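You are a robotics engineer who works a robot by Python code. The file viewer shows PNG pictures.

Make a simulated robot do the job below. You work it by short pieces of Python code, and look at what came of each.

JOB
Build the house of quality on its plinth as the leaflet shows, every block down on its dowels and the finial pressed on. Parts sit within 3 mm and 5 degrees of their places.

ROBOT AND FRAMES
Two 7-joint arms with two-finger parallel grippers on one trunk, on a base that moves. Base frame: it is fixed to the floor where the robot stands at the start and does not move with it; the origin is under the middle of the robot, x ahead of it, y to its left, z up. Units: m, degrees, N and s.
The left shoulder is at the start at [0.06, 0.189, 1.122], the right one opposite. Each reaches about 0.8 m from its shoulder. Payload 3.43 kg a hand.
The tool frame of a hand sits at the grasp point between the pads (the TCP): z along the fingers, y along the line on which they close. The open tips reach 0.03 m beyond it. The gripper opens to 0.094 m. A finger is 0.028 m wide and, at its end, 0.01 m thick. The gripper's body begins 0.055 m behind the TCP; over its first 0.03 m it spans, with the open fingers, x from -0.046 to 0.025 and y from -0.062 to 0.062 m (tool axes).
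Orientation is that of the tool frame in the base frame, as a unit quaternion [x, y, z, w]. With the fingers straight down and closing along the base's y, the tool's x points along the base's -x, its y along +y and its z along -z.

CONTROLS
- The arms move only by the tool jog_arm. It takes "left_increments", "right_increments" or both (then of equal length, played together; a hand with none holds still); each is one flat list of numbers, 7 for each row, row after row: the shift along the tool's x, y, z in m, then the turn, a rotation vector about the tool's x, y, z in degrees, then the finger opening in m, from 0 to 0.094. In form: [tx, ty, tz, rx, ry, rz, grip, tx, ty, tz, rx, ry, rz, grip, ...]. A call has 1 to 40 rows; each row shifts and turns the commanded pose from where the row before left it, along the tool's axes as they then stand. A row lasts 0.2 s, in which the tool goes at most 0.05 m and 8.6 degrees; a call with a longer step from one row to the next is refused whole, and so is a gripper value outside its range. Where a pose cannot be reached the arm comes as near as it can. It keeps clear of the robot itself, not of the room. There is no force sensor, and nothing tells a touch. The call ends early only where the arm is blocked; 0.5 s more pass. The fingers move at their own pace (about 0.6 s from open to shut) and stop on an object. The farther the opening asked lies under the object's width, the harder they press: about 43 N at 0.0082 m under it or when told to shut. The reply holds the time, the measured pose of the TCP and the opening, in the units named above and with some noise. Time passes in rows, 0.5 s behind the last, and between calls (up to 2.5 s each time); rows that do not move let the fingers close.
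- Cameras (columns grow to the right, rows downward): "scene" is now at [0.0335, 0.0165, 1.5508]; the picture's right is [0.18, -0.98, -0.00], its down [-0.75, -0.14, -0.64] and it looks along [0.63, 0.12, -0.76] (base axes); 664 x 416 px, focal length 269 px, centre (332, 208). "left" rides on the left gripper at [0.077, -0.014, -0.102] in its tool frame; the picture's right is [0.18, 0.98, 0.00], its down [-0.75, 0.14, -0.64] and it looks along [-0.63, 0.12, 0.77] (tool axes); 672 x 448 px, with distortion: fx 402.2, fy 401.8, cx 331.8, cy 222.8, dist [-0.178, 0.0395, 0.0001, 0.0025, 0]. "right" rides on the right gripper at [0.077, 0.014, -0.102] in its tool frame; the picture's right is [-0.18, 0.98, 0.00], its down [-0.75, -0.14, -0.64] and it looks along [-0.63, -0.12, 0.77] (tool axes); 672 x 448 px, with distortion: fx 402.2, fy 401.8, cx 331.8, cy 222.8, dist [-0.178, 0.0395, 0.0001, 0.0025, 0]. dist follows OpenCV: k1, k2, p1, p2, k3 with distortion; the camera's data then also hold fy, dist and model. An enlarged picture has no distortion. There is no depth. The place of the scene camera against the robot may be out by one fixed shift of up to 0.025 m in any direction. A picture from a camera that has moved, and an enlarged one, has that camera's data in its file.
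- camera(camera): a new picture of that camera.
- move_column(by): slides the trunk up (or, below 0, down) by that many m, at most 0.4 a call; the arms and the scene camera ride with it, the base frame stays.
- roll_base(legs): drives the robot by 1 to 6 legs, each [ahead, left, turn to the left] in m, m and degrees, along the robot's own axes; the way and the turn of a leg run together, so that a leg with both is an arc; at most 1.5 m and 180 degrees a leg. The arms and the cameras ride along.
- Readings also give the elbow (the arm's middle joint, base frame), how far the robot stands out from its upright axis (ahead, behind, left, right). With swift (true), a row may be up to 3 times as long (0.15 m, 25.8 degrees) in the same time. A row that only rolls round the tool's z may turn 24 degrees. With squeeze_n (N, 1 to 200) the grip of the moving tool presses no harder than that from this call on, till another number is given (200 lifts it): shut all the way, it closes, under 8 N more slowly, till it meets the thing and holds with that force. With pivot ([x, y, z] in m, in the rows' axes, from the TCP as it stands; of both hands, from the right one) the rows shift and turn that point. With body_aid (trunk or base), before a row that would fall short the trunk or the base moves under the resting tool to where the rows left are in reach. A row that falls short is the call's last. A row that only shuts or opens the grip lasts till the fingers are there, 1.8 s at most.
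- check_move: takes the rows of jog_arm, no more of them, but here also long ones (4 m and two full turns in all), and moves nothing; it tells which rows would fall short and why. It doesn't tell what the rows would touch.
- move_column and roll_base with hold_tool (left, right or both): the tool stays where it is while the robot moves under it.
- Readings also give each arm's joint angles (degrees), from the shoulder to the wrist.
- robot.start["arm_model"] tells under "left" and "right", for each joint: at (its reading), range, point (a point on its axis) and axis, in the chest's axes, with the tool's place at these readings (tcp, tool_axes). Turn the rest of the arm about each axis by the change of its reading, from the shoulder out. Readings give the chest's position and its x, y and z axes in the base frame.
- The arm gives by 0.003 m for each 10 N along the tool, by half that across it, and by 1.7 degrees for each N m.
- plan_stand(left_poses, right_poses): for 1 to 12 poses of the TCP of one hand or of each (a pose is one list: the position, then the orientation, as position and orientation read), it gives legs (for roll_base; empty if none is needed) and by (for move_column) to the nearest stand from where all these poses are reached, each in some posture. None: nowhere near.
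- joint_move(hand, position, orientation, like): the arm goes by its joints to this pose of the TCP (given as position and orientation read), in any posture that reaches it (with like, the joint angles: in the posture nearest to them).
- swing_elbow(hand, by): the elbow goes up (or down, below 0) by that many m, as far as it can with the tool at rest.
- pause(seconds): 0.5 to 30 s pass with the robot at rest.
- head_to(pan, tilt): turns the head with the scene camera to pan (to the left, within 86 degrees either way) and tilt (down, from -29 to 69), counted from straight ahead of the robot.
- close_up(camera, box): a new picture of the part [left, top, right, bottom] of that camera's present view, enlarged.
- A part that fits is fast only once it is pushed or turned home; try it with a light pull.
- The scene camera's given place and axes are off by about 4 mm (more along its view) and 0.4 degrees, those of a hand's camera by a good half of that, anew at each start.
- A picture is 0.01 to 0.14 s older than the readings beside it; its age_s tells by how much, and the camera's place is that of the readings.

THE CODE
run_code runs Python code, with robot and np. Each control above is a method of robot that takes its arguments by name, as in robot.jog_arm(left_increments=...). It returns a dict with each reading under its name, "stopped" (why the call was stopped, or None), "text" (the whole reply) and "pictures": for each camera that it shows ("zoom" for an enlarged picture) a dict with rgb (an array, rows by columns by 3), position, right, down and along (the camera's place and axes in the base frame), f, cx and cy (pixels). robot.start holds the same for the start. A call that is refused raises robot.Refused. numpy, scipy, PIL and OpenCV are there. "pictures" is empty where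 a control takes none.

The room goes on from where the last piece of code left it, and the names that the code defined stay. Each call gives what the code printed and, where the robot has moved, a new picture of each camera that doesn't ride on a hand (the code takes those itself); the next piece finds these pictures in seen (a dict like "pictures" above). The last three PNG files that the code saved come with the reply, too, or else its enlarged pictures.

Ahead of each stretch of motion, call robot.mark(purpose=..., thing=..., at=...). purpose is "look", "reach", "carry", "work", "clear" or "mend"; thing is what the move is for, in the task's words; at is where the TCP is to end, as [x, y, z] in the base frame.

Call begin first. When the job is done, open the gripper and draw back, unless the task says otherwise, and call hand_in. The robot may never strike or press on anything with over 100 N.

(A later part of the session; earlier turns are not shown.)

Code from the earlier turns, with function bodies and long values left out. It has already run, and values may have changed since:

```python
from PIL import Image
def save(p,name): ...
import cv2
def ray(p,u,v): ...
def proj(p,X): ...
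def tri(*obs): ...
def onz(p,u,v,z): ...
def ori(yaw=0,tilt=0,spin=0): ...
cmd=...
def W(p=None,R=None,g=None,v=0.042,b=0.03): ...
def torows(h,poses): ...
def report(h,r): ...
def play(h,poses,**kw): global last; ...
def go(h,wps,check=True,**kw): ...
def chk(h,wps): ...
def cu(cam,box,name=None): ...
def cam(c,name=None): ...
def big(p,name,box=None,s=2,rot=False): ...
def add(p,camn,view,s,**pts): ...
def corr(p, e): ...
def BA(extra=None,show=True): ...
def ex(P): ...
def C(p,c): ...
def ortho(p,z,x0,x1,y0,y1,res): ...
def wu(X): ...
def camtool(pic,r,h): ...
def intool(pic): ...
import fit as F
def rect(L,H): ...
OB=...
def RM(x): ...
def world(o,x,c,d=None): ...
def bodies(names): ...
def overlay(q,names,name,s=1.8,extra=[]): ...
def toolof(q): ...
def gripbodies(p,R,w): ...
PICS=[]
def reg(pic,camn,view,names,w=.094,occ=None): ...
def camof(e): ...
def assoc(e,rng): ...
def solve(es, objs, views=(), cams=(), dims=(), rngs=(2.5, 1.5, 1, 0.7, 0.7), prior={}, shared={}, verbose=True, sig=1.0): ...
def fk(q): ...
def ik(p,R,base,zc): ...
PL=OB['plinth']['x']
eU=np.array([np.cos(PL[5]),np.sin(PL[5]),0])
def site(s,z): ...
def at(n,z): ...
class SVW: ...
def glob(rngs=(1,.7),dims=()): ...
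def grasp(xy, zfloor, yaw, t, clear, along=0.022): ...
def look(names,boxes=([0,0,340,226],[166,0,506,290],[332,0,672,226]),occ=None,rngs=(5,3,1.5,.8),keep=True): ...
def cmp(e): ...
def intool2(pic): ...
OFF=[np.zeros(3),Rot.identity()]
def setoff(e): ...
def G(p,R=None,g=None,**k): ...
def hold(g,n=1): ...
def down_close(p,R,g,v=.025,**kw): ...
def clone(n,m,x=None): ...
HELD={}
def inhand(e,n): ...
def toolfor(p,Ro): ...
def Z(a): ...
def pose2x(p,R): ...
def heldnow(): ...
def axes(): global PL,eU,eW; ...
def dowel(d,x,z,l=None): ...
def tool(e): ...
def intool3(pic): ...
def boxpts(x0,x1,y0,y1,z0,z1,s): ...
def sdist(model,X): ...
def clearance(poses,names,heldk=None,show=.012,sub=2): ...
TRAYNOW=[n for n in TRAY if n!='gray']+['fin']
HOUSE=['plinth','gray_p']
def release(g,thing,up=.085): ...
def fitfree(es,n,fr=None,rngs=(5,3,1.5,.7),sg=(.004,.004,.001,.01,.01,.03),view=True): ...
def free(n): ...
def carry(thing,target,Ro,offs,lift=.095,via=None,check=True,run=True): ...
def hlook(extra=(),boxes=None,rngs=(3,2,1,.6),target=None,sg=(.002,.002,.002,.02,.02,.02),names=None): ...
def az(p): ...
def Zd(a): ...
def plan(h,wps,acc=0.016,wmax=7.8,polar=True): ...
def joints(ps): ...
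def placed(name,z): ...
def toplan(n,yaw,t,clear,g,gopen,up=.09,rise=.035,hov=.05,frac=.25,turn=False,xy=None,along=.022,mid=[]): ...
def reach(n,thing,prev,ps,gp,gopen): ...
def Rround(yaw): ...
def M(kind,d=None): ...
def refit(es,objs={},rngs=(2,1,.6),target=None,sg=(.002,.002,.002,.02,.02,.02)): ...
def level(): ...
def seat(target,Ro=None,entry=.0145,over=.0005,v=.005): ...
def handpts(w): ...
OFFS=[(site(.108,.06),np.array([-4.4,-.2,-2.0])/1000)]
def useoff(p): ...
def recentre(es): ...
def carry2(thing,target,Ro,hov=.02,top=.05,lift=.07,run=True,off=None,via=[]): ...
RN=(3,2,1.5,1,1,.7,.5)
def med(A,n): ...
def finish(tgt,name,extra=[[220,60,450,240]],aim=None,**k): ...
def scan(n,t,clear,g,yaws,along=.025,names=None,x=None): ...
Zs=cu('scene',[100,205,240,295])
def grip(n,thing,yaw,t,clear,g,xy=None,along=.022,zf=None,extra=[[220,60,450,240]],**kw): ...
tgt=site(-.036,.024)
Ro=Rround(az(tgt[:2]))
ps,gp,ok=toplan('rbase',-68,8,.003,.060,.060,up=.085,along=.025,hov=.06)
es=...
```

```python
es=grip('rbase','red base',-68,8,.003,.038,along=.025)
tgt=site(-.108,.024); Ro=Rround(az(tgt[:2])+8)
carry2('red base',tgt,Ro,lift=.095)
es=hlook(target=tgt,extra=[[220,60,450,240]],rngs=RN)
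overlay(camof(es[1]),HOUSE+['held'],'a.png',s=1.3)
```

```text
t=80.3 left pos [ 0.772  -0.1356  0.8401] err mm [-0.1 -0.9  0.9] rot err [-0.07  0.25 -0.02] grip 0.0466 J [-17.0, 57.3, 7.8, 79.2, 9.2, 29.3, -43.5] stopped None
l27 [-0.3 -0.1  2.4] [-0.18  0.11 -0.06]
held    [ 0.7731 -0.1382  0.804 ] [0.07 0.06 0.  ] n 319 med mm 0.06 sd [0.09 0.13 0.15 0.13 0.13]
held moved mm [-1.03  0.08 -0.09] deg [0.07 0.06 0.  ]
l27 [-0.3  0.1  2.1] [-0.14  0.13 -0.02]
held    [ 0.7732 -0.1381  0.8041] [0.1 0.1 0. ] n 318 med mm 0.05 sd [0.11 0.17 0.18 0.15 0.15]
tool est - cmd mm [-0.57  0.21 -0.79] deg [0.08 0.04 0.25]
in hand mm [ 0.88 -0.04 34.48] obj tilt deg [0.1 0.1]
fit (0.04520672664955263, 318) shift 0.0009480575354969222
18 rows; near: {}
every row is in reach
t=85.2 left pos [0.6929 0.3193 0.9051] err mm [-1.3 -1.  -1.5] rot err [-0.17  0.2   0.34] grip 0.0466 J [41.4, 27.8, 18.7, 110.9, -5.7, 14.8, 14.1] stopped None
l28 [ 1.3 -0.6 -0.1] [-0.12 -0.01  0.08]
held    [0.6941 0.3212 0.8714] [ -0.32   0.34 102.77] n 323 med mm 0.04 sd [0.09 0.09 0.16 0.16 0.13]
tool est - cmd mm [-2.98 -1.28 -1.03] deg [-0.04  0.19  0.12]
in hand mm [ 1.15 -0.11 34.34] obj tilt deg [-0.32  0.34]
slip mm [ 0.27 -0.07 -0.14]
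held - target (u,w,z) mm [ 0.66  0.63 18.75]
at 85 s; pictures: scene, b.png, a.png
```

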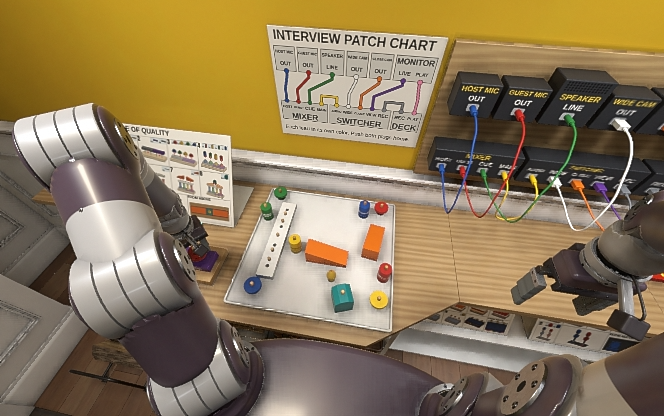

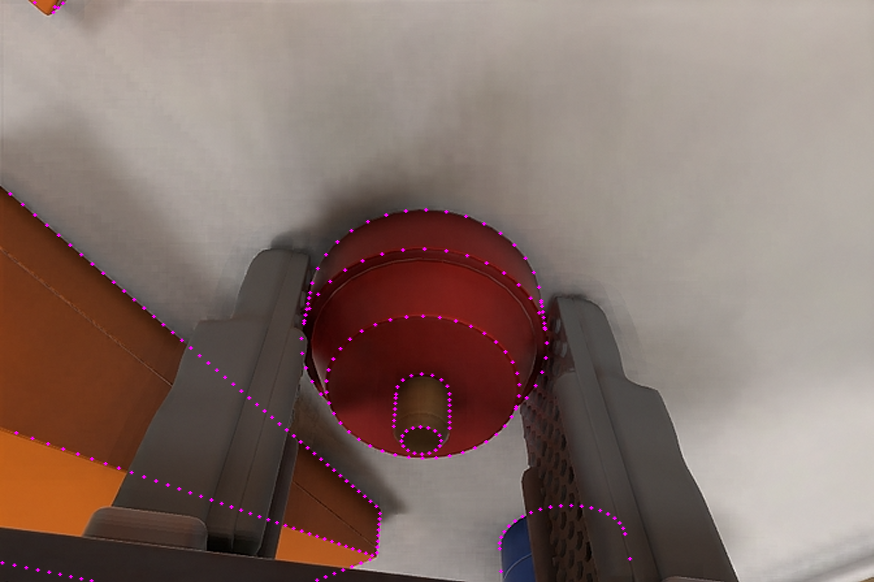

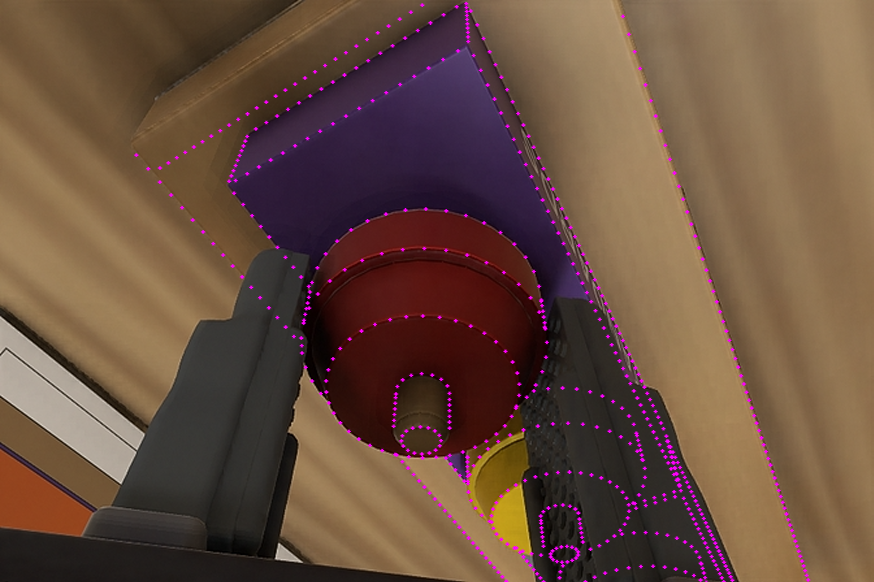

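```python
s=open('/workdir/fit.py').read().replace("(nv*0.7+np.array([0,0,0.7])-5*nv)","(np.array([0,0,-5.])-5*nv)"); open('/workdir/fit.py','w').write(s); exec(s,F.__dict__)
es=finish(tgt,'rbase_p')
def unwrap(n,e):
    q=camof(e); x=OB[n]['x']; a=np.radians(np.arange(0,360,1/3)); zs=np.arange(.05,.008,-.0004); A_,Zz=np.meshgrid(a,zs)
    X=np.stack([x[0]+.018*np.cos(A_),x[1]+.018*np.sin(A_),x[2]+Zz],-1); uv=proj(q,X.reshape(-1,3)).reshape(*A_.shape,2).astype(np.float32)
    im=cv2.remap(np.asarray(q['rgb']).astype(np.uint8),uv[...,0],uv[...,1],cv2.INTER_LINEAR); d=q['position']-X
    cs=(d[...,0]*np.cos(A_)+d[...,1]*np.sin(A_))/np.linalg.norm(d,axis=-1); im[cs<.1]=0
    return im,float(((im.sum(-1)>0).mean())*q['f']/np.linalg.norm(d[0,0]))
rows=[]
for n in('bcol','gcol','ycol','rcol'):
    c=[]
    for e in PICS:
        q=camof(e); X=OB[n]['x'][:3]+[0,0,.028]
        if (X-q['position'])@q['along']<.05: continue
        uv=proj(q,X)[0]
        if 30<uv[0]<640 and 30<uv[1]<400 and e['cam']!='left' or (e['view'],n) in(('l2','gcol'),('l26','bcol'),('l1','ycol'),('l22','rcol')) and 0<uv[0]<672 and 0<uv[1]<448: c.append((e['view'],)+unwrap(n,e))
    best={}
    for v,im,sc in c:
        if v!='s1' and sc>best.get(v,(0,))[0]: best[v]=(sc,im)
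    for v,(sc,im) in best.items():
        im=im.copy()
        for k in range(0,360,30): cv2.line(im,(k*3,0),(k*3,12),(255,255,255)); cv2.putText(im,str(k),(k*3+2,12),0,.35,(255,255,255))
        rows.append(im)
Image.fromarray(np.vstack(rows)).save('a.png')
```

```text
t=86.7 left pos [0.692  0.3189 0.8885] err mm [-1.2 -0.8  1.2] rot err [-0.21  0.03  0.23] grip 0.0466 J [41.3, 29.8, 20.5, 110.2, -8.4, 11.3, 16.9] stopped None
l29 [1.  0.4 0.6] [-0.1  -0.02  0.09]
held    [0.6934 0.3208 0.8531] [  0.    -0.03 102.83] n 321 med mm 0.03 sd [0.09 0.09 0.14 0.16 0.14]
tool est - cmd mm [-3.14 -1.35  0.08] deg [-0.04  0.02  0.11]
in hand mm [ 1.   -0.06 34.51] obj tilt deg [ 0.   -0.03]
slip mm [-0.15  0.05  0.16]
held - target (u,w,z) mm [0.08 0.03 0.48]
at 87 s; pictures: scene, b.png, a.png
```

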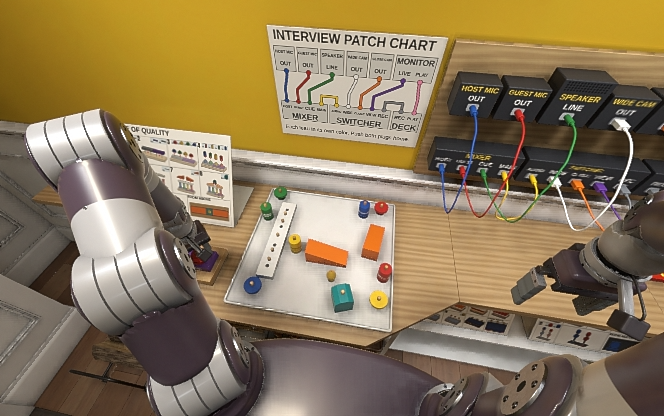

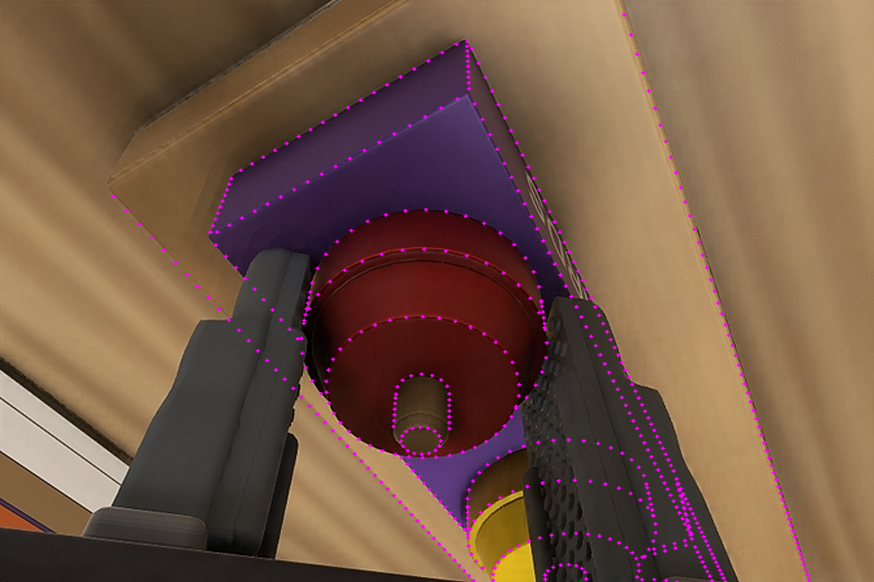

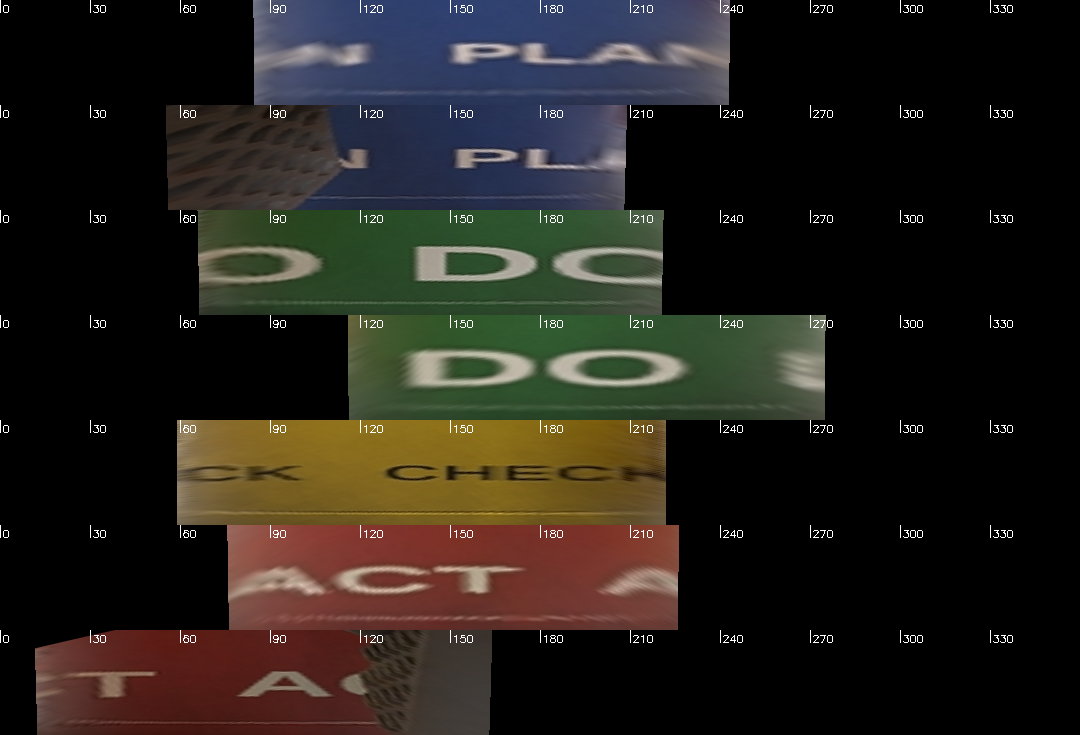

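```python
ps,gp,ok=toplan('bcol',-50,14,.018,.050,.060,up=.09,along=.012,hov=.062)
if ok: es=reach('bcol','blue pillar','red base',ps,gp,.060)
Zs=cu('scene',[100,205,240,295]); overlay(C(Zs,'scene2'),HOUSE,'b.png',s=1.3)
```

```text
17 rows; near: {'finger-purple_p': (9.6, 0), 'finger-rbase_p': (6.0, 0), 'finger-bcol': (6.0, 16), 'finger-rcap': (9.6, 16)}
every row is in reach
t=87.2 left pos [0.6921 0.32   0.8876] err mm [-1.1  0.3  0.3] rot err [-0.1   0.07  0.23] grip 0.0598 J [41.4, 29.8, 20.7, 110.2, -8.6, 11.1, 17.1] stopped None
t=91.4 left pos [ 0.8509 -0.1817  0.9167] err mm [0.2 0.8 0.2] rot err [-0.07  0.08  0.02] grip 0.0496 J [-16.9, 63.1, 1.6, 57.2, 6.0, 44.9, -21.4] stopped None
l30 [-0.4  1.4  1.9] [ 0.1  -0.04 -0.03]
bcol    [ 0.8495 -0.1863  0.8041] [0. 0. 0.] n 220 med mm 0.07 sd [0.09 0.08]
bcol moved mm [ 0.06 -0.22  0.  ] deg [0. 0. 0.]
tool est - cmd mm [ 0.35 -0.76 -1.79] deg [-0.02  0.15  0.08]
at 91 s; pictures: scene, a.png, b.png
```

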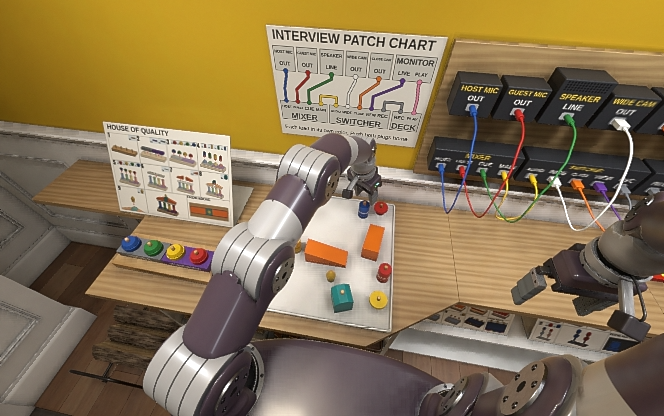

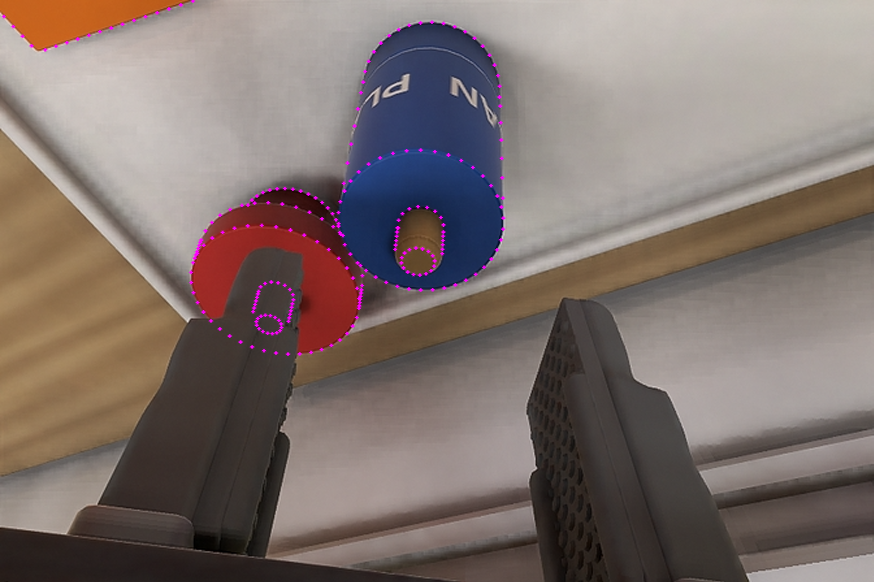

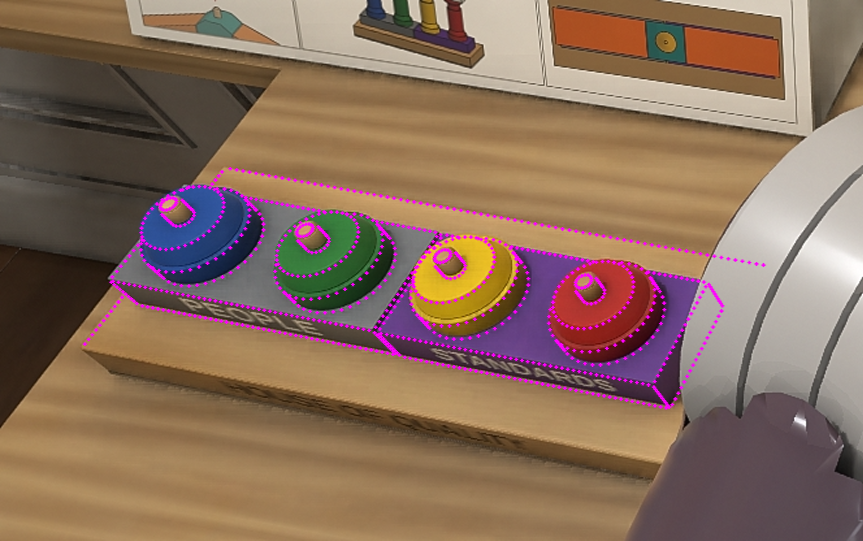

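```python
NS=[3]
def uw(n,nom):
    d=OB[n]['x'][:3]-nom; return np.round(np.array([d@eU,d@eW,d[2]])*1000,2)
def survey(names,boxes=([105,205,185,280],[150,210,230,285]),name='c.png',fit=True):
    v='s%d'%NS[0]; NS[0]+=1; es=[reg(cu('scene',b),'scene2',v,HOUSE) for b in boxes]
    for e in es: e['skip']=True
    old={n:OB[n]['x'].copy() for n in names}
    solve(es,{n:free(n) for n in names},views=[v],rngs=(1.5,1,.7),prior={n:(old[n],[.001]*3+[.01]*3) for n in names},verbose=False)
    for n in names: print(n,'scene - map (u,w,z)',uw(n,old[n][:3]))
    overlay(camof(es[0]),HOUSE,name,s=1.3)
    if not fit:
        for n in names: OB[n]['x']=old[n]
survey(['gray_p','purple_p','bbase_p','gbase_p','ybase_p','rbase_p'],fit=False)
es=grip('bcol','blue pillar',-50,14,.018,.026,along=.012)
tgt=np.r_[OB['bbase_p']['x'][:2],PL[2]+.048]; Ro=Rround(-50+87)
carry2('blue pillar',tgt,Ro,lift=.105,top=.045)
es=hlook(target=tgt,extra=[[220,0,450,180]],rngs=RN)
overlay(camof(es[1]),HOUSE+['held'],'a.png',s=1.3)
```

```text
gray_p scene - map (u,w,z) [0.08 0.57 0.  ]
purple_p scene - map (u,w,z) [-0.19  0.75  0.  ]
bbase_p scene - map (u,w,z) [-0.25  0.45  0.  ]
gbase_p scene - map (u,w,z) [0.32 0.78 0.  ]
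ybase_p scene - map (u,w,z) [0.06 0.99 0.  ]
rbase_p scene - map (u,w,z) [-0.22  0.99  0.  ]
t=93.1 left pos [ 0.8487 -0.1853  0.8566] err mm [ 1.4 -2.   0.2] rot err [ 0.01  0.31 -0.02] grip 0.0346 J [-17.2, 69.1, 3.6, 54.6, 6.5, 39.6, -21.8] stopped None
l31 [0.1 0.2 2.2] [-0.01  0.07  0.09]
held    [ 0.8496 -0.1864  0.8042] [0.23 0.03 0.  ] n 163 med mm 0.03 sd [0.11 0.2  0.29 0.11 0.12]
held moved mm [ 0.04 -0.13  0.17] deg [0.23 0.03 0.  ]
l31 [0.1 0.3 2.1] [-0.02  0.09  0.1 ]
held    [ 0.8496 -0.1864  0.8042] [0.29 0.02 0.  ] n 156 med mm 0.03 sd [0.12 0.23 0.36 0.13 0.15]
tool est - cmd mm [ 0.46 -1.15 -1.66] deg [0.18 0.18 0.07]
in hand mm [ 9.5   0.05 49.63] obj tilt deg [0.29 0.02]
fit (0.0250924634975508, 156) shift 0.00019636921394365078
22 rows; near: {}
every row is in reach
t=98.8 left pos [0.7544 0.5268 0.9488] err mm [-1.5 -0.2 -0.3] rot err [ 0.1  -0.07  0.06] grip 0.0348 J [59.5, 48.7, 4.6, 76.4, 3.3, 36.3, -9.5] stopped None
l32 [0.4 0.9 0.8] [-0.    0.09  0.09]
held    [0.7557 0.5276 0.8968] [-0.1   0.05 87.04] n 134 med mm 0.04 sd [0.11 0.11 0.21 0.12 0.11]
tool est - cmd mm [-2.29 -0.92 -2.01] deg [0.16 0.18 0.13]
in hand mm [ 9.75  0.01 49.44] obj tilt deg [-0.1   0.05]
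slip mm [ 0.24 -0.04 -0.19]
held - target (u,w,z) mm [-0.37  2.09 20.12]
at 99 s; pictures: scene, c.png, b.png, a.png
```

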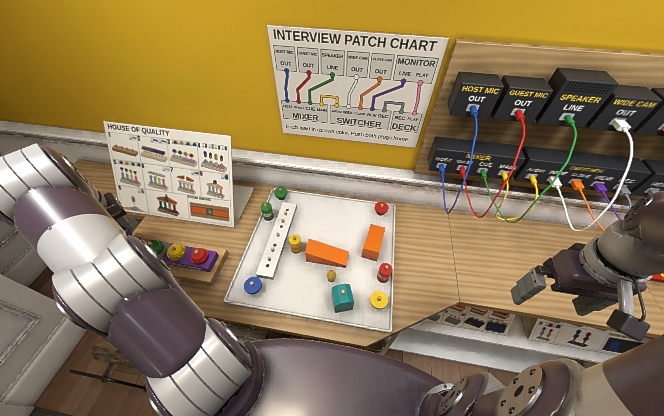

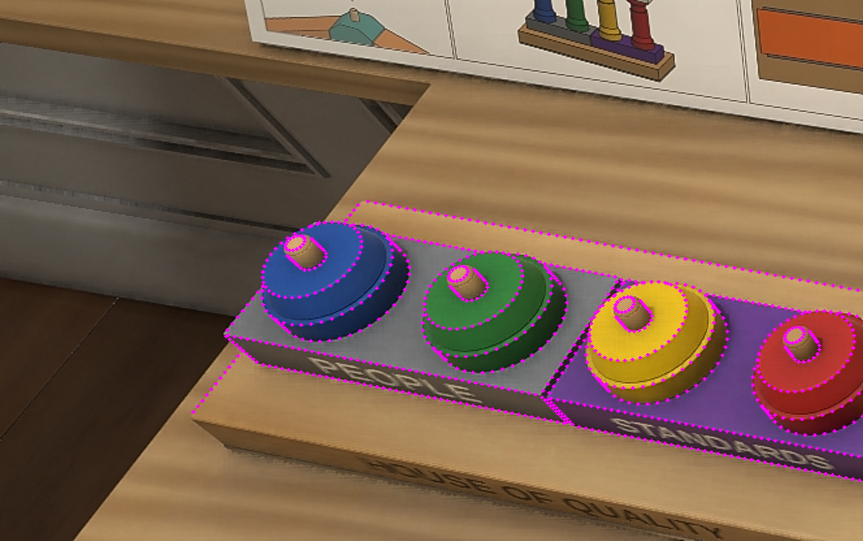

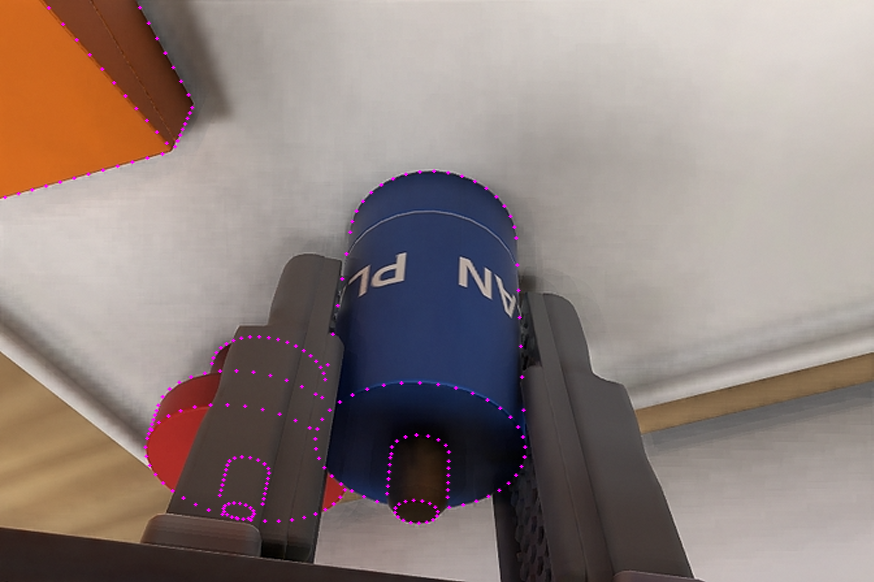

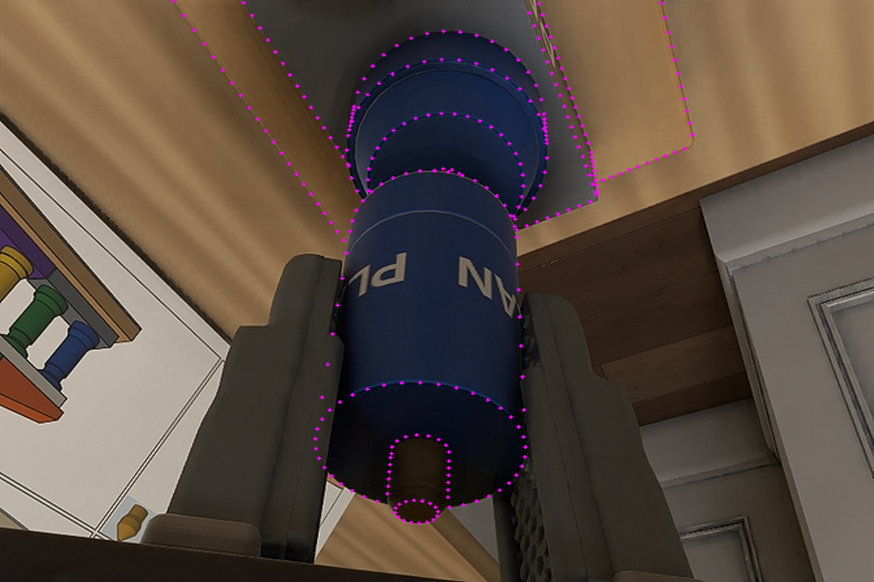

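```python
def onto(es,sup,s,z):
    refit(es,{sup:[0,1]},rngs=(1,.7,.5)); nom=site(s,z); t=np.r_[OB[sup]['x'][:2],nom[2]]; d=nom-t; n=np.linalg.norm(d)
    print(sup,'off nominal',uw(sup,nom)[:2],'held - target',uw('held',t)); return t,t+d*min(1,.0003/max(n,1e-9))
tgt,aim=onto(es,'bbase_p',.108,.048)
es=finish(tgt,'bcol_p',aim=aim,extra=[[220,0,450,180]]); print(uw('bcol_p',site(.108,.048)))
ps,gp,ok=toplan('gcol',-52,14,.020,.048,.052,up=.085,rise=.055,along=.012,hov=.062)
if ok: es=reach('gcol','green pillar','blue pillar',ps,gp,.052)
```

```text
l32 [0.7 0.7 0.6] [-0.05  0.03  0.06]
held    [0.7556 0.5276 0.8968] [-0.11 -0.03 87.04] n 136 med mm 0.04 sd [0.13 0.2  0.22 0.13 0.12]
bbase_p [0.7537 0.5285 0.8527] [ 0.    0.   64.14] n 259 med mm 0.06 sd [0.06 0.13]
tool est - cmd mm [-2.5  -0.95 -1.94] deg [0.15 0.11 0.1 ]
in hand mm [ 9.74  0.01 49.45] obj tilt deg [-0.11 -0.03]
bbase_p off nominal [0.33 0.34] held - target [-0.4   2.07 20.18]
t=100.3 left pos [0.7514 0.5271 0.9291] err mm [-2.4 -0.7  0.7] rot err [-0.01 -0.09  0.06] grip 0.0348 J [59.9, 50.1, 5.8, 76.5, 3.7, 33.7, -10.1] stopped None
l33 [-0.2  0.6 -0. ] [ 0.04 -0.02  0.32]
held    [0.7526 0.5282 0.8776] [ 0.25 -0.1  87.09] n 136 med mm 0.04 sd [0.11 0.11 0.22 0.12 0.13]
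tool est - cmd mm [-3.65 -1.58 -0.25] deg [ 0.1   0.16 -0.07]
in hand mm [ 9.19  0.22 49.8 ] obj tilt deg [ 0.25 -0.1 ]
slip mm [-0.55  0.21  0.36]
held - target (u,w,z) mm [-0.58 -0.96  0.98]
Traceback (most recent call last):
  File "code57", line 6, in <module>
    es=finish(tgt,'bcol_p',aim=aim,extra=[[220,0,450,180]]); print(uw('bcol_p',site(.108,.048)))
  File "code48", line 12, in finish
    assert abs(x[2]-tgt[2])<.0009 and np.linalg.norm(x[:2]-tgt[:2])<.0016 and np.degrees(np.hypot(x[3],x[4]))<1.5 and m[0]<.12,(x,m)
           ^^^^^^^^^^^^^^^^^^^^^^^^^^^^^^^^^^^^^^^^^^^^^^^^^^^^^^^^^^^^^^^^^^^^^^^^^^^^^^^^^^^^^^^^^^^^^^^^^^^^^^^^^^^^^^^^^^^
AssertionError: (array([ 0.7526,  0.5282,  0.8776,  0.0043, -0.0017,  1.5199]), (0.04376120925000681, 136))
at 100 s; pictures: scene, b.png
```

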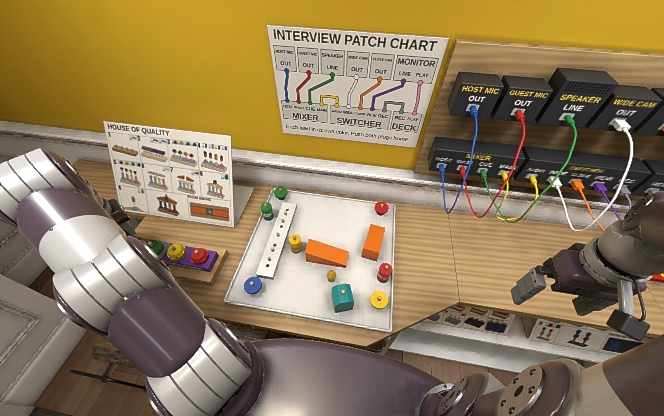

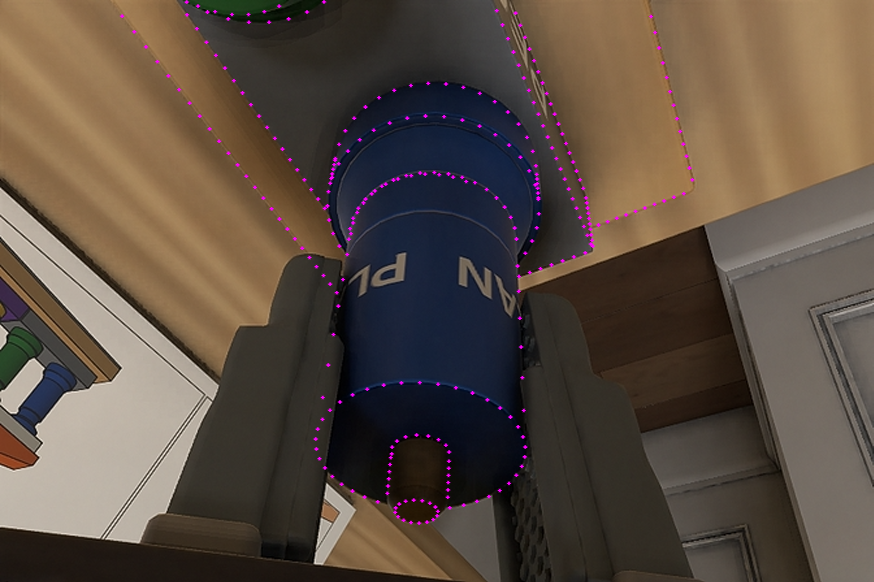

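```python
e=reg(cu('left',[250,30,430,150]),'left',es[0]['view'],HOUSE+['held'],w=.035); e['skip']=True; es.append(e)
refit(es,{'bbase_p':[0,1]},rngs=(1,.7,.5,.4),target=tgt); print(uw('bbase_p',site(.108,.024)),uw('held',site(.108,.048)))
save(e['pic'],'a.png'); overlay(camof(e),HOUSE+['held'],'b.png',s=1.5)
```

```text
l32 [0.4 0.6 0.2] [-0.08  0.04  0.15]
held    [0.7534 0.528  0.8776] [ 0.38 -0.94 87.09] n 95 med mm 0.05 sd [0.23 0.25 0.61 0.27 0.17]
bbase_p [0.7536 0.5283 0.8527] [ 0.    0.   64.14] n 268 med mm 0.08 sd [0.05 0.11]
tool est - cmd mm [-0.45 -2.06 18.94] deg [0.12 0.11 0.06]
in hand mm [15.62  1.85 68.02] obj tilt deg [ 0.38 -0.94]
held - target (u,w,z) mm [-0.57 -0.09  0.93]
[0.12 0.35 0.  ] [-0.24  0.25  0.93]
at 100 s; pictures: a.png, b.png
```

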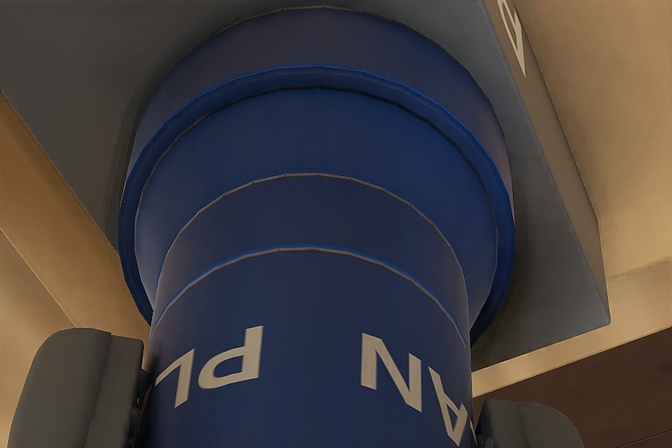

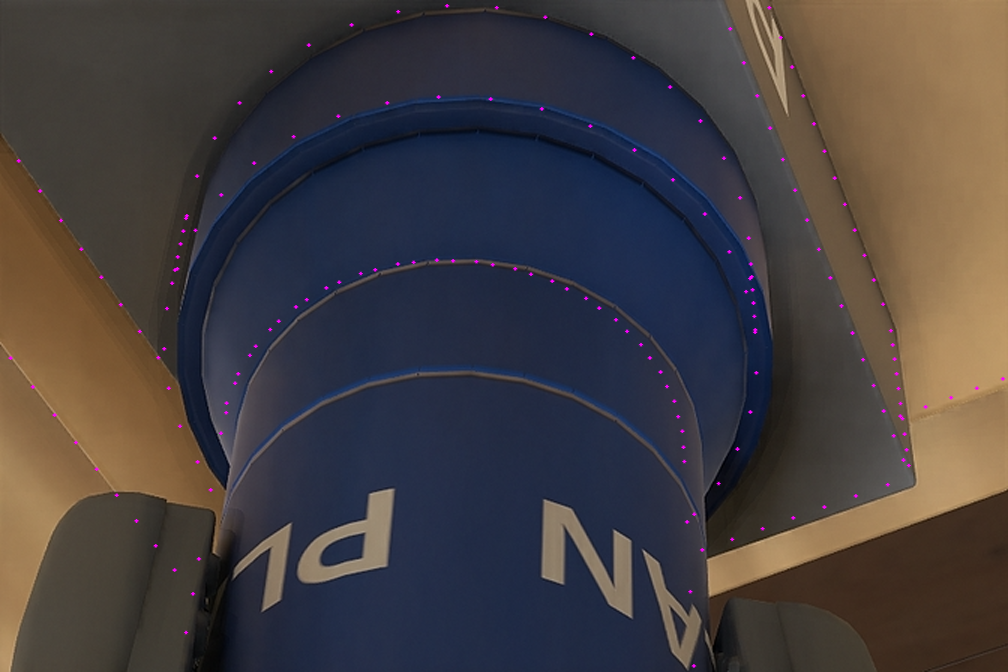

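```python
e['view']='l33'; es=[k for k in PICS if k['view']=='l33']
OB['held']['x']=np.array([0.7526,0.5282,0.8772,0,0,1.5199]); OB['bbase_p']['x'][:2]=site(.108,0)[:2]
for k in range(2): refit(es,{'bbase_p':[0,1]},rngs=(1.5,1,.7,.5,.4),target=tgt)
print(uw('bbase_p',site(.108,.024)),uw('held',site(.108,.048)))
overlay(camof(e),HOUSE+['held'],'b.png',s=1.5)
```

```text
l33 [-0.3  0.1  0.3] [-0.06  0.07  0.24]
held    [0.7527 0.5283 0.8772] [ 0.31 -0.18 87.08] n 156 med mm 0.04 sd [0.11 0.11 0.23 0.12 0.13]
bbase_p [0.753  0.5284 0.8527] [ 0.    0.   64.14] n 299 med mm 0.07 sd [0.04 0.05]
tool est - cmd mm [-3.62 -1.56 -0.67] deg [0.16 0.08 0.06]
in hand mm [ 9.21  0.22 49.78] obj tilt deg [ 0.31 -0.18]
held - target (u,w,z) mm [-0.48 -0.9   0.57]
l33 [-0.3  0.1  0.4] [-0.02  0.07  0.19]
held    [0.7527 0.5283 0.8771] [ 0.26 -0.18 87.08] n 157 med mm 0.04 sd [0.11 0.11 0.23 0.12 0.13]
bbase_p [0.753  0.5284 0.8527] [ 0.    0.   64.14] n 303 med mm 0.06 sd [0.04 0.05]
tool est - cmd mm [-3.6  -1.51 -0.8 ] deg [0.1  0.08 0.09]
in hand mm [ 9.21  0.22 49.77] obj tilt deg [ 0.26 -0.18]
held - target (u,w,z) mm [-0.48 -0.89  0.47]
[ 0.   -0.29  0.  ] [-0.16 -0.55  0.47]
at 100 s; pictures: b.png
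```

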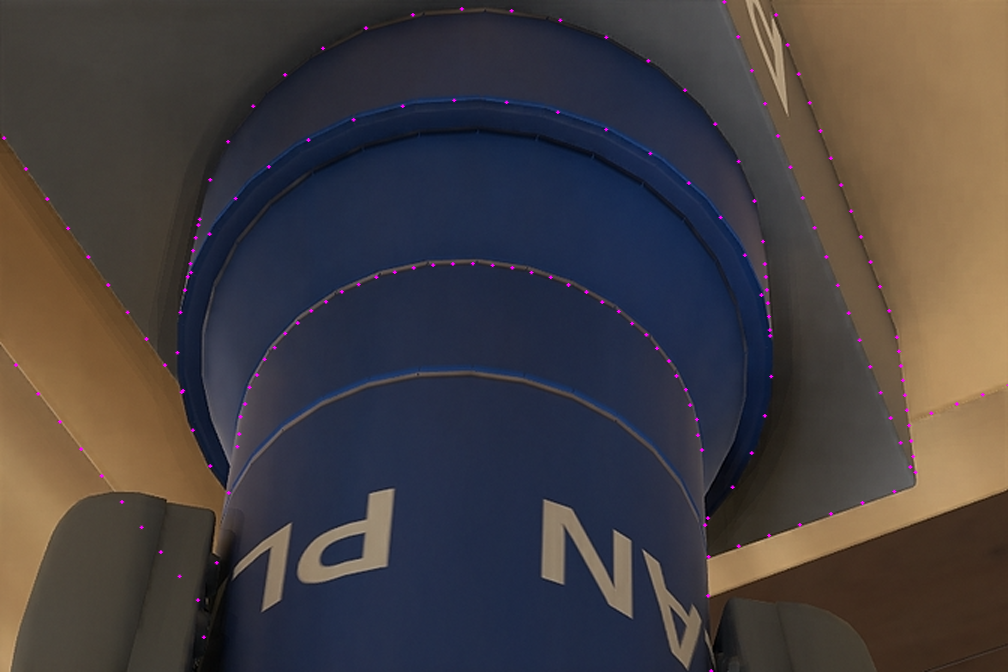

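```python
OFFS.append((cmd['left']['p'].copy(),OFF[0].copy())); placed('bcol_p',tgt[2])
def finish(tgt,name,extra=[[220,60,450,240]],aim=None,sup=[],**k):
    global es
    seat(tgt if aim is None else aim,**k)
    es=hlook(target=tgt,extra=extra,rngs=(3,2,1.5)); A=refit(es,{s:free(s) for s in sup},rngs=(1.5,1,1,.7,.5,.4),target=tgt); overlay(camof(es[1]),HOUSE+['held'],'b.png',s=1.3)
    x=OB['held']['x']; m=med(A,'held')
    assert abs(x[2]-tgt[2])<.0011 and np.linalg.norm(x[:2]-tgt[:2])<.0018 and np.degrees(np.hypot(x[3],x[4]))<1.5 and m[0]<.12,(x,m)
    OFFS.append((cmd['left']['p'].copy(),OFF[0].copy())); placed(name,tgt[2]); return es
ps,gp,ok=toplan('gcol',-52,14,.020,.048,.052,up=.085,rise=.055,along=.012,hov=.062)
if ok: es=reach('gcol','green pillar','blue pillar',ps,gp,.052)
```

```text
17 rows; near: {'finger-bcol_p': (6.8, 0), 'finger-gcol': (5.0, 16), 'finger-beam': (6.7, 16)}
every row is in reach
t=100.9 left pos [0.7516 0.5269 0.927 ] err mm [-2.2 -0.9 -1.4] rot err [-0.1   0.12  0.18] grip 0.0518 J [59.9, 50.2, 5.8, 76.4, 3.7, 33.7, -10.2] stopped None
t=105.3 left pos [0.8703 0.1498 0.9178] err mm [ 0.6  1.6 -1.6] rot err [-0.15  0.27  0.16] grip 0.0476 J [20.1, 47.1, 10.6, 77.4, 19.2, 38.7, -70.9] stopped None
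l34 [-0.1 -0.2  0.3] [-0.05  0.05 -0.02]
gcol    [0.8678 0.1442 0.8041] [0. 0. 0.] n 222 med mm 0.04 sd [0.07 0.05]
gcol moved mm [-0.06 -0.16  0.  ] deg [0. 0. 0.]
tool est - cmd mm [-0.34  2.03 -2.32] deg [-0.17  0.21  0.19]
at 105 s; pictures: scene, a.png
```

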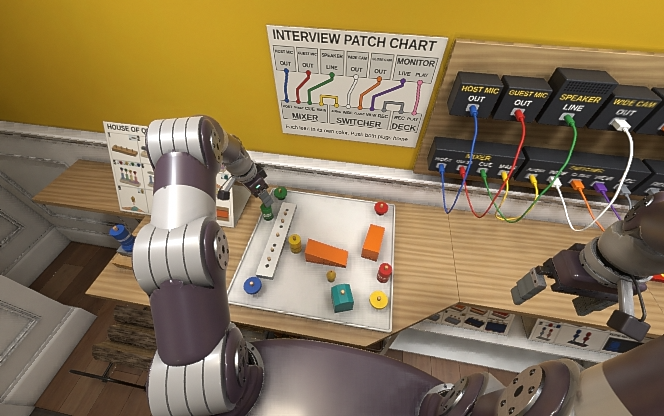

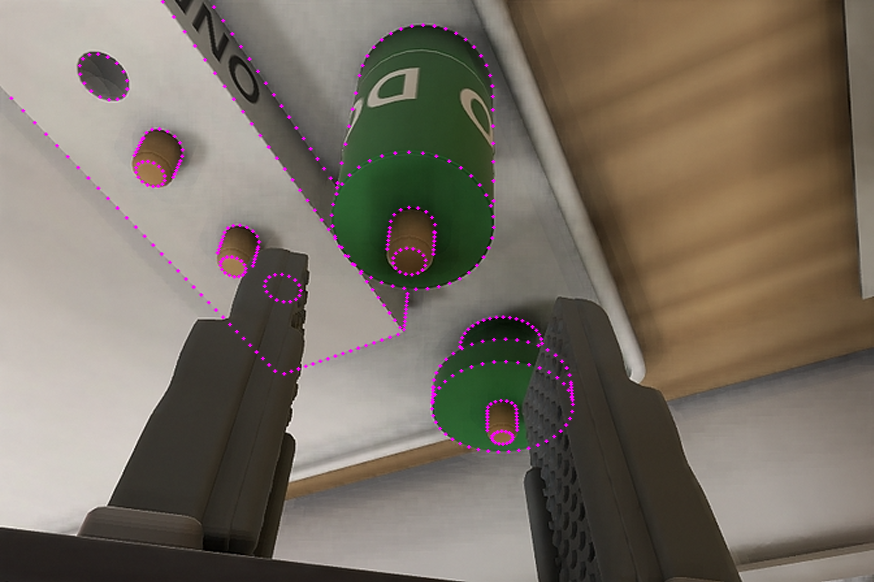

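```python
def bring(n,thing,sup,s,z,yaw,lift,top=.045,extra=[[220,0,450,180]],**k):
    global es,tgt,aim
    tgt=np.r_[OB[sup]['x'][:2],PL[2]+z]; carry2(thing,tgt,Rround(yaw),lift=lift,top=top,**k)
    es=hlook(target=tgt,extra=extra,rngs=(3,2,1.5,1)); tgt,aim=onto(es,sup,s,z)
    overlay(camof(es[1]),HOUSE+['held'],'a.png',s=1.3)
es=grip('gcol','green pillar',-52,14,.020,.026,along=.012)
bring('gcol','green pillar','gbase_p',.036,.048,50,.10)
```

```text
t=107.0 left pos [0.8636 0.1451 0.8594] err mm [-2.8  0.6  0.5] rot err [ 0.02  0.17 -0.05] grip 0.0346 J [19.5, 52.6, 13.9, 75.7, 22.0, 31.7, -74.2] stopped None
l35 [ 0.8 -0.8  0.8] [ 0.06  0.01 -0.03]
held    [0.8668 0.1436 0.8042] [ 0.27 -0.02  0.  ] n 183 med mm 0.05 sd [0.1  0.12 0.19 0.11 0.1 ]
held moved mm [-1.06 -0.61  0.15] deg [ 0.27 -0.02  0.  ]
l35 [ 0.6 -0.7  0.8] [0.09 0.09 0.05]
held    [0.8668 0.1436 0.8042] [ 0.4  -0.11  0.  ] n 178 med mm 0.03 sd [0.11 0.14 0.22 0.13 0.12]
tool est - cmd mm [-1.5   1.14 -2.52] deg [0.19 0.17 0.22]
in hand mm [ 9.7   0.06 51.38] obj tilt deg [ 0.4  -0.11]
fit (0.028706939243943512, 178) shift 0.0011788410888821821
18 rows; near: {'held-gbase_p': (11.6, 17)}
every row is in reach
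t=111.4 left pos [0.7325 0.4582 0.9488] err mm [-2.7  0.3 -0. ] rot err [0.07 0.2  0.26] grip 0.0345 J [53.6, 37.8, 8.9, 93.2, -5.9, 26.5, 16.9] stopped None
l36 [ 1.6 -1.4 -0.5] [-0.05 -0.09  0.1 ]
held    [0.7334 0.4588 0.8946] [ -0.14   0.06 101.93] n 149 med mm 0.05 sd [0.08 0.11 0.2  0.12 0.09]
tool est - cmd mm [-3.66 -1.2  -2.  ] deg [0.21 0.07 0.08]
in hand mm [ 9.98  0.06 51.35] obj tilt deg [-0.14  0.06]
slip mm [ 0.28  0.   -0.02]
held - target (u,w,z) mm [ 0.32  0.26 17.96]
l36 [ 0.8 -1.  -0.1] [0.06 0.09 0.21]
held    [0.7337 0.459  0.8945] [ -0.12   0.27 101.93] n 148 med mm 0.04 sd [0.1  0.13 0.21 0.13 0.11]
gbase_p [0.7334 0.4587 0.8527] [ 0.    0.   65.94] n 249 med mm 0.06 sd [0.05 0.07]
tool est - cmd mm [-3.06 -1.07 -2.12] deg [0.21 0.29 0.16]
in hand mm [ 9.99  0.06 51.32] obj tilt deg [-0.12  0.27]
gbase_p off nominal [-0.4   0.21] held - target [ 0.36  0.27 17.86]
at 111 s; pictures: scene, b.png, a.png
```

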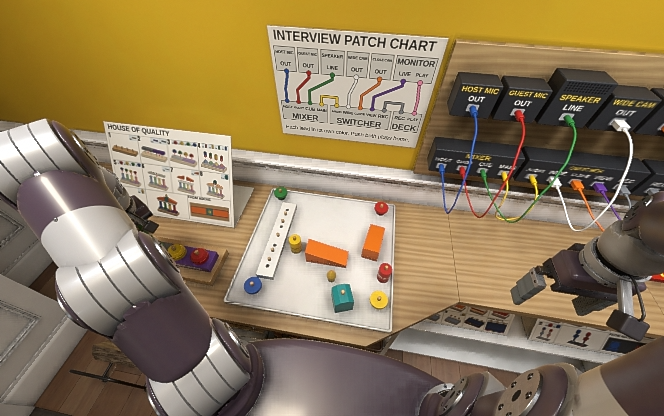

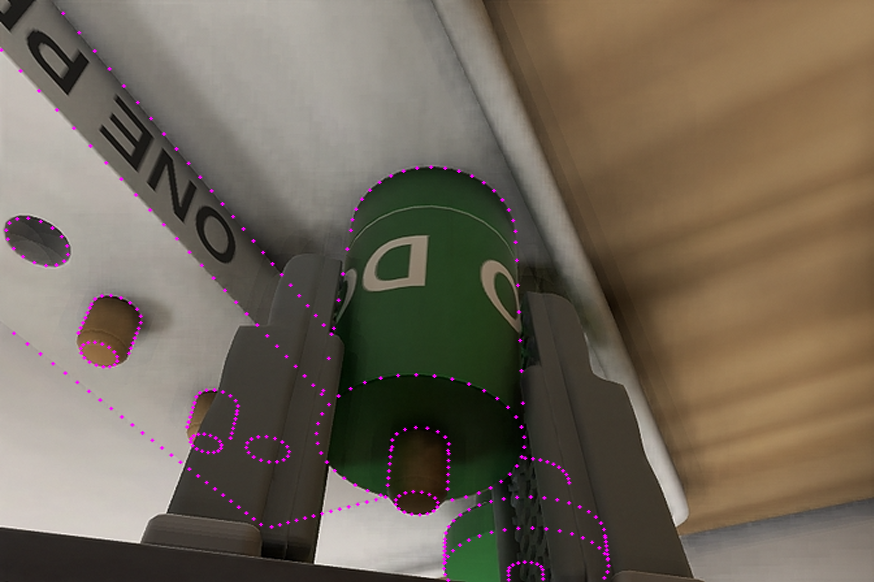

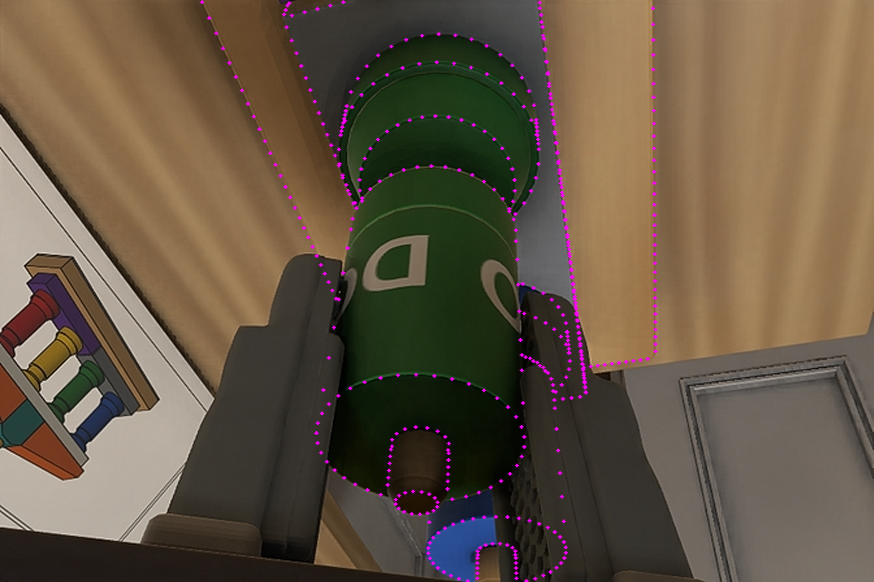

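```python
def out(p,d=.0004): a=np.radians(az(p[:2])); return p+d*np.array([np.cos(a),np.sin(a),0])
es=finish(tgt,'gcol_p',aim=out(aim),sup=['gbase_p'],extra=[[220,0,450,180]]); print(uw('gcol_p',site(.036,.048)))
ps,gp,ok=toplan('ycol',-72,10,.020,.048,.052,up=.085,rise=.055,along=.012,hov=.062); joints(ps)
if ok: es=reach('ycol','yellow pillar','green pillar',ps,gp,.052)
```

```text
t=112.9 left pos [0.7336 0.4578 0.9302] err mm [-1.2 -0.3 -0.3] rot err [-0.12  0.43  0.04] grip 0.0345 J [53.6, 39.6, 9.9, 92.7, -6.5, 24.2, 17.4] stopped None
l37 [-0.5  0.3  0.6] [0.11 0.   0.06]
held    [0.7337 0.459  0.877 ] [ -0.06   0.1  101.91] n 145 med mm 0.1 sd [0.09 0.12 0.21 0.13 0.1 ]
tool est - cmd mm [-2.94 -1.3  -1.34] deg [-0.09  0.56  0.1 ]
in hand mm [ 9.65  0.13 51.31] obj tilt deg [-0.06  0.1 ]
slip mm [-0.34  0.06 -0.  ]
held - target (u,w,z) mm [0.41 0.19 0.34]
l37 [-0.8  0.4  0.9] [0.02 0.08 0.13]
held    [0.734  0.4598 0.8768] [  0.18   0.23 101.91] n 144 med mm 0.04 sd [0.1  0.13 0.23 0.14 0.11]
gbase_p [0.7337 0.4594 0.8527] [ 0.    0.   65.94] n 235 med mm 0.07 sd [0.05 0.05]
tool est - cmd mm [-2.66 -0.94 -1.3 ] deg [0.03 0.61 0.12]
in hand mm [ 9.47  0.27 51.6 ] obj tilt deg [0.18 0.23]
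held - target (u,w,z) mm [1.2  0.25 0.15]
[0.8  0.46 0.  ]
21 rows; near: {'finger-gcol_p': (6.7, 0), 'finger-ycol': (5.0, 20), 'finger-wA': (7.8, 20)}
every row is in reach
[[ 53  53  53  50  48  45  43  40  37  34  31  28  25  22  18  15  12   8
    6   5]
 [ 93  93  95  99 102 105 108 110 111 112 113 113 113 112 111 110 109 107
  106 105]
 [ -6  -5  -4  -2   0   2   4   6   9  11  13  16  18  19  21  22  22  22
   22  22]
 [ 25  29  31  30  30  29  28  27  25  24  23  22  22  22  22  22  22  23
   24  24]
 [ 17  16  13   6   0  -7 -14 -21 -27 -34 -41 -47 -53 -59 -65 -70 -74 -78
  -81 -82]]
t=114.2 left pos [0.7338 0.458  0.9289] err mm [-1.  -0.1 -1.6] rot err [-0.12  0.43  0.04] grip 0.0515 J [53.6, 39.6, 10.0, 92.7, -6.5, 24.1, 17.5] stopped None
t=118.8 left pos [0.7313 0.0503 0.9196] err mm [-1.4 -1.7  0.3] rot err [-0.04 -0.14 -0.08] grip 0.0477 J [5.2, 28.1, 18.2, 106.6, 22.6, 23.3, -82.4] stopped None
l38 [ 1.2 -1.2  0.9] [-0.07  0.    0.04]
ycol    [0.7309 0.0489 0.8041] [0. 0. 0.] n 221 med mm 0.03 sd [0.04 0.05]
ycol moved mm [ 0.18 -0.1   0.  ] deg [0. 0. 0.]
tool est - cmd mm [-1.   -1.49 -0.64] deg [-0.07 -0.02 -0.03]
at 119 s; pictures: scene, b.png, a.png
```

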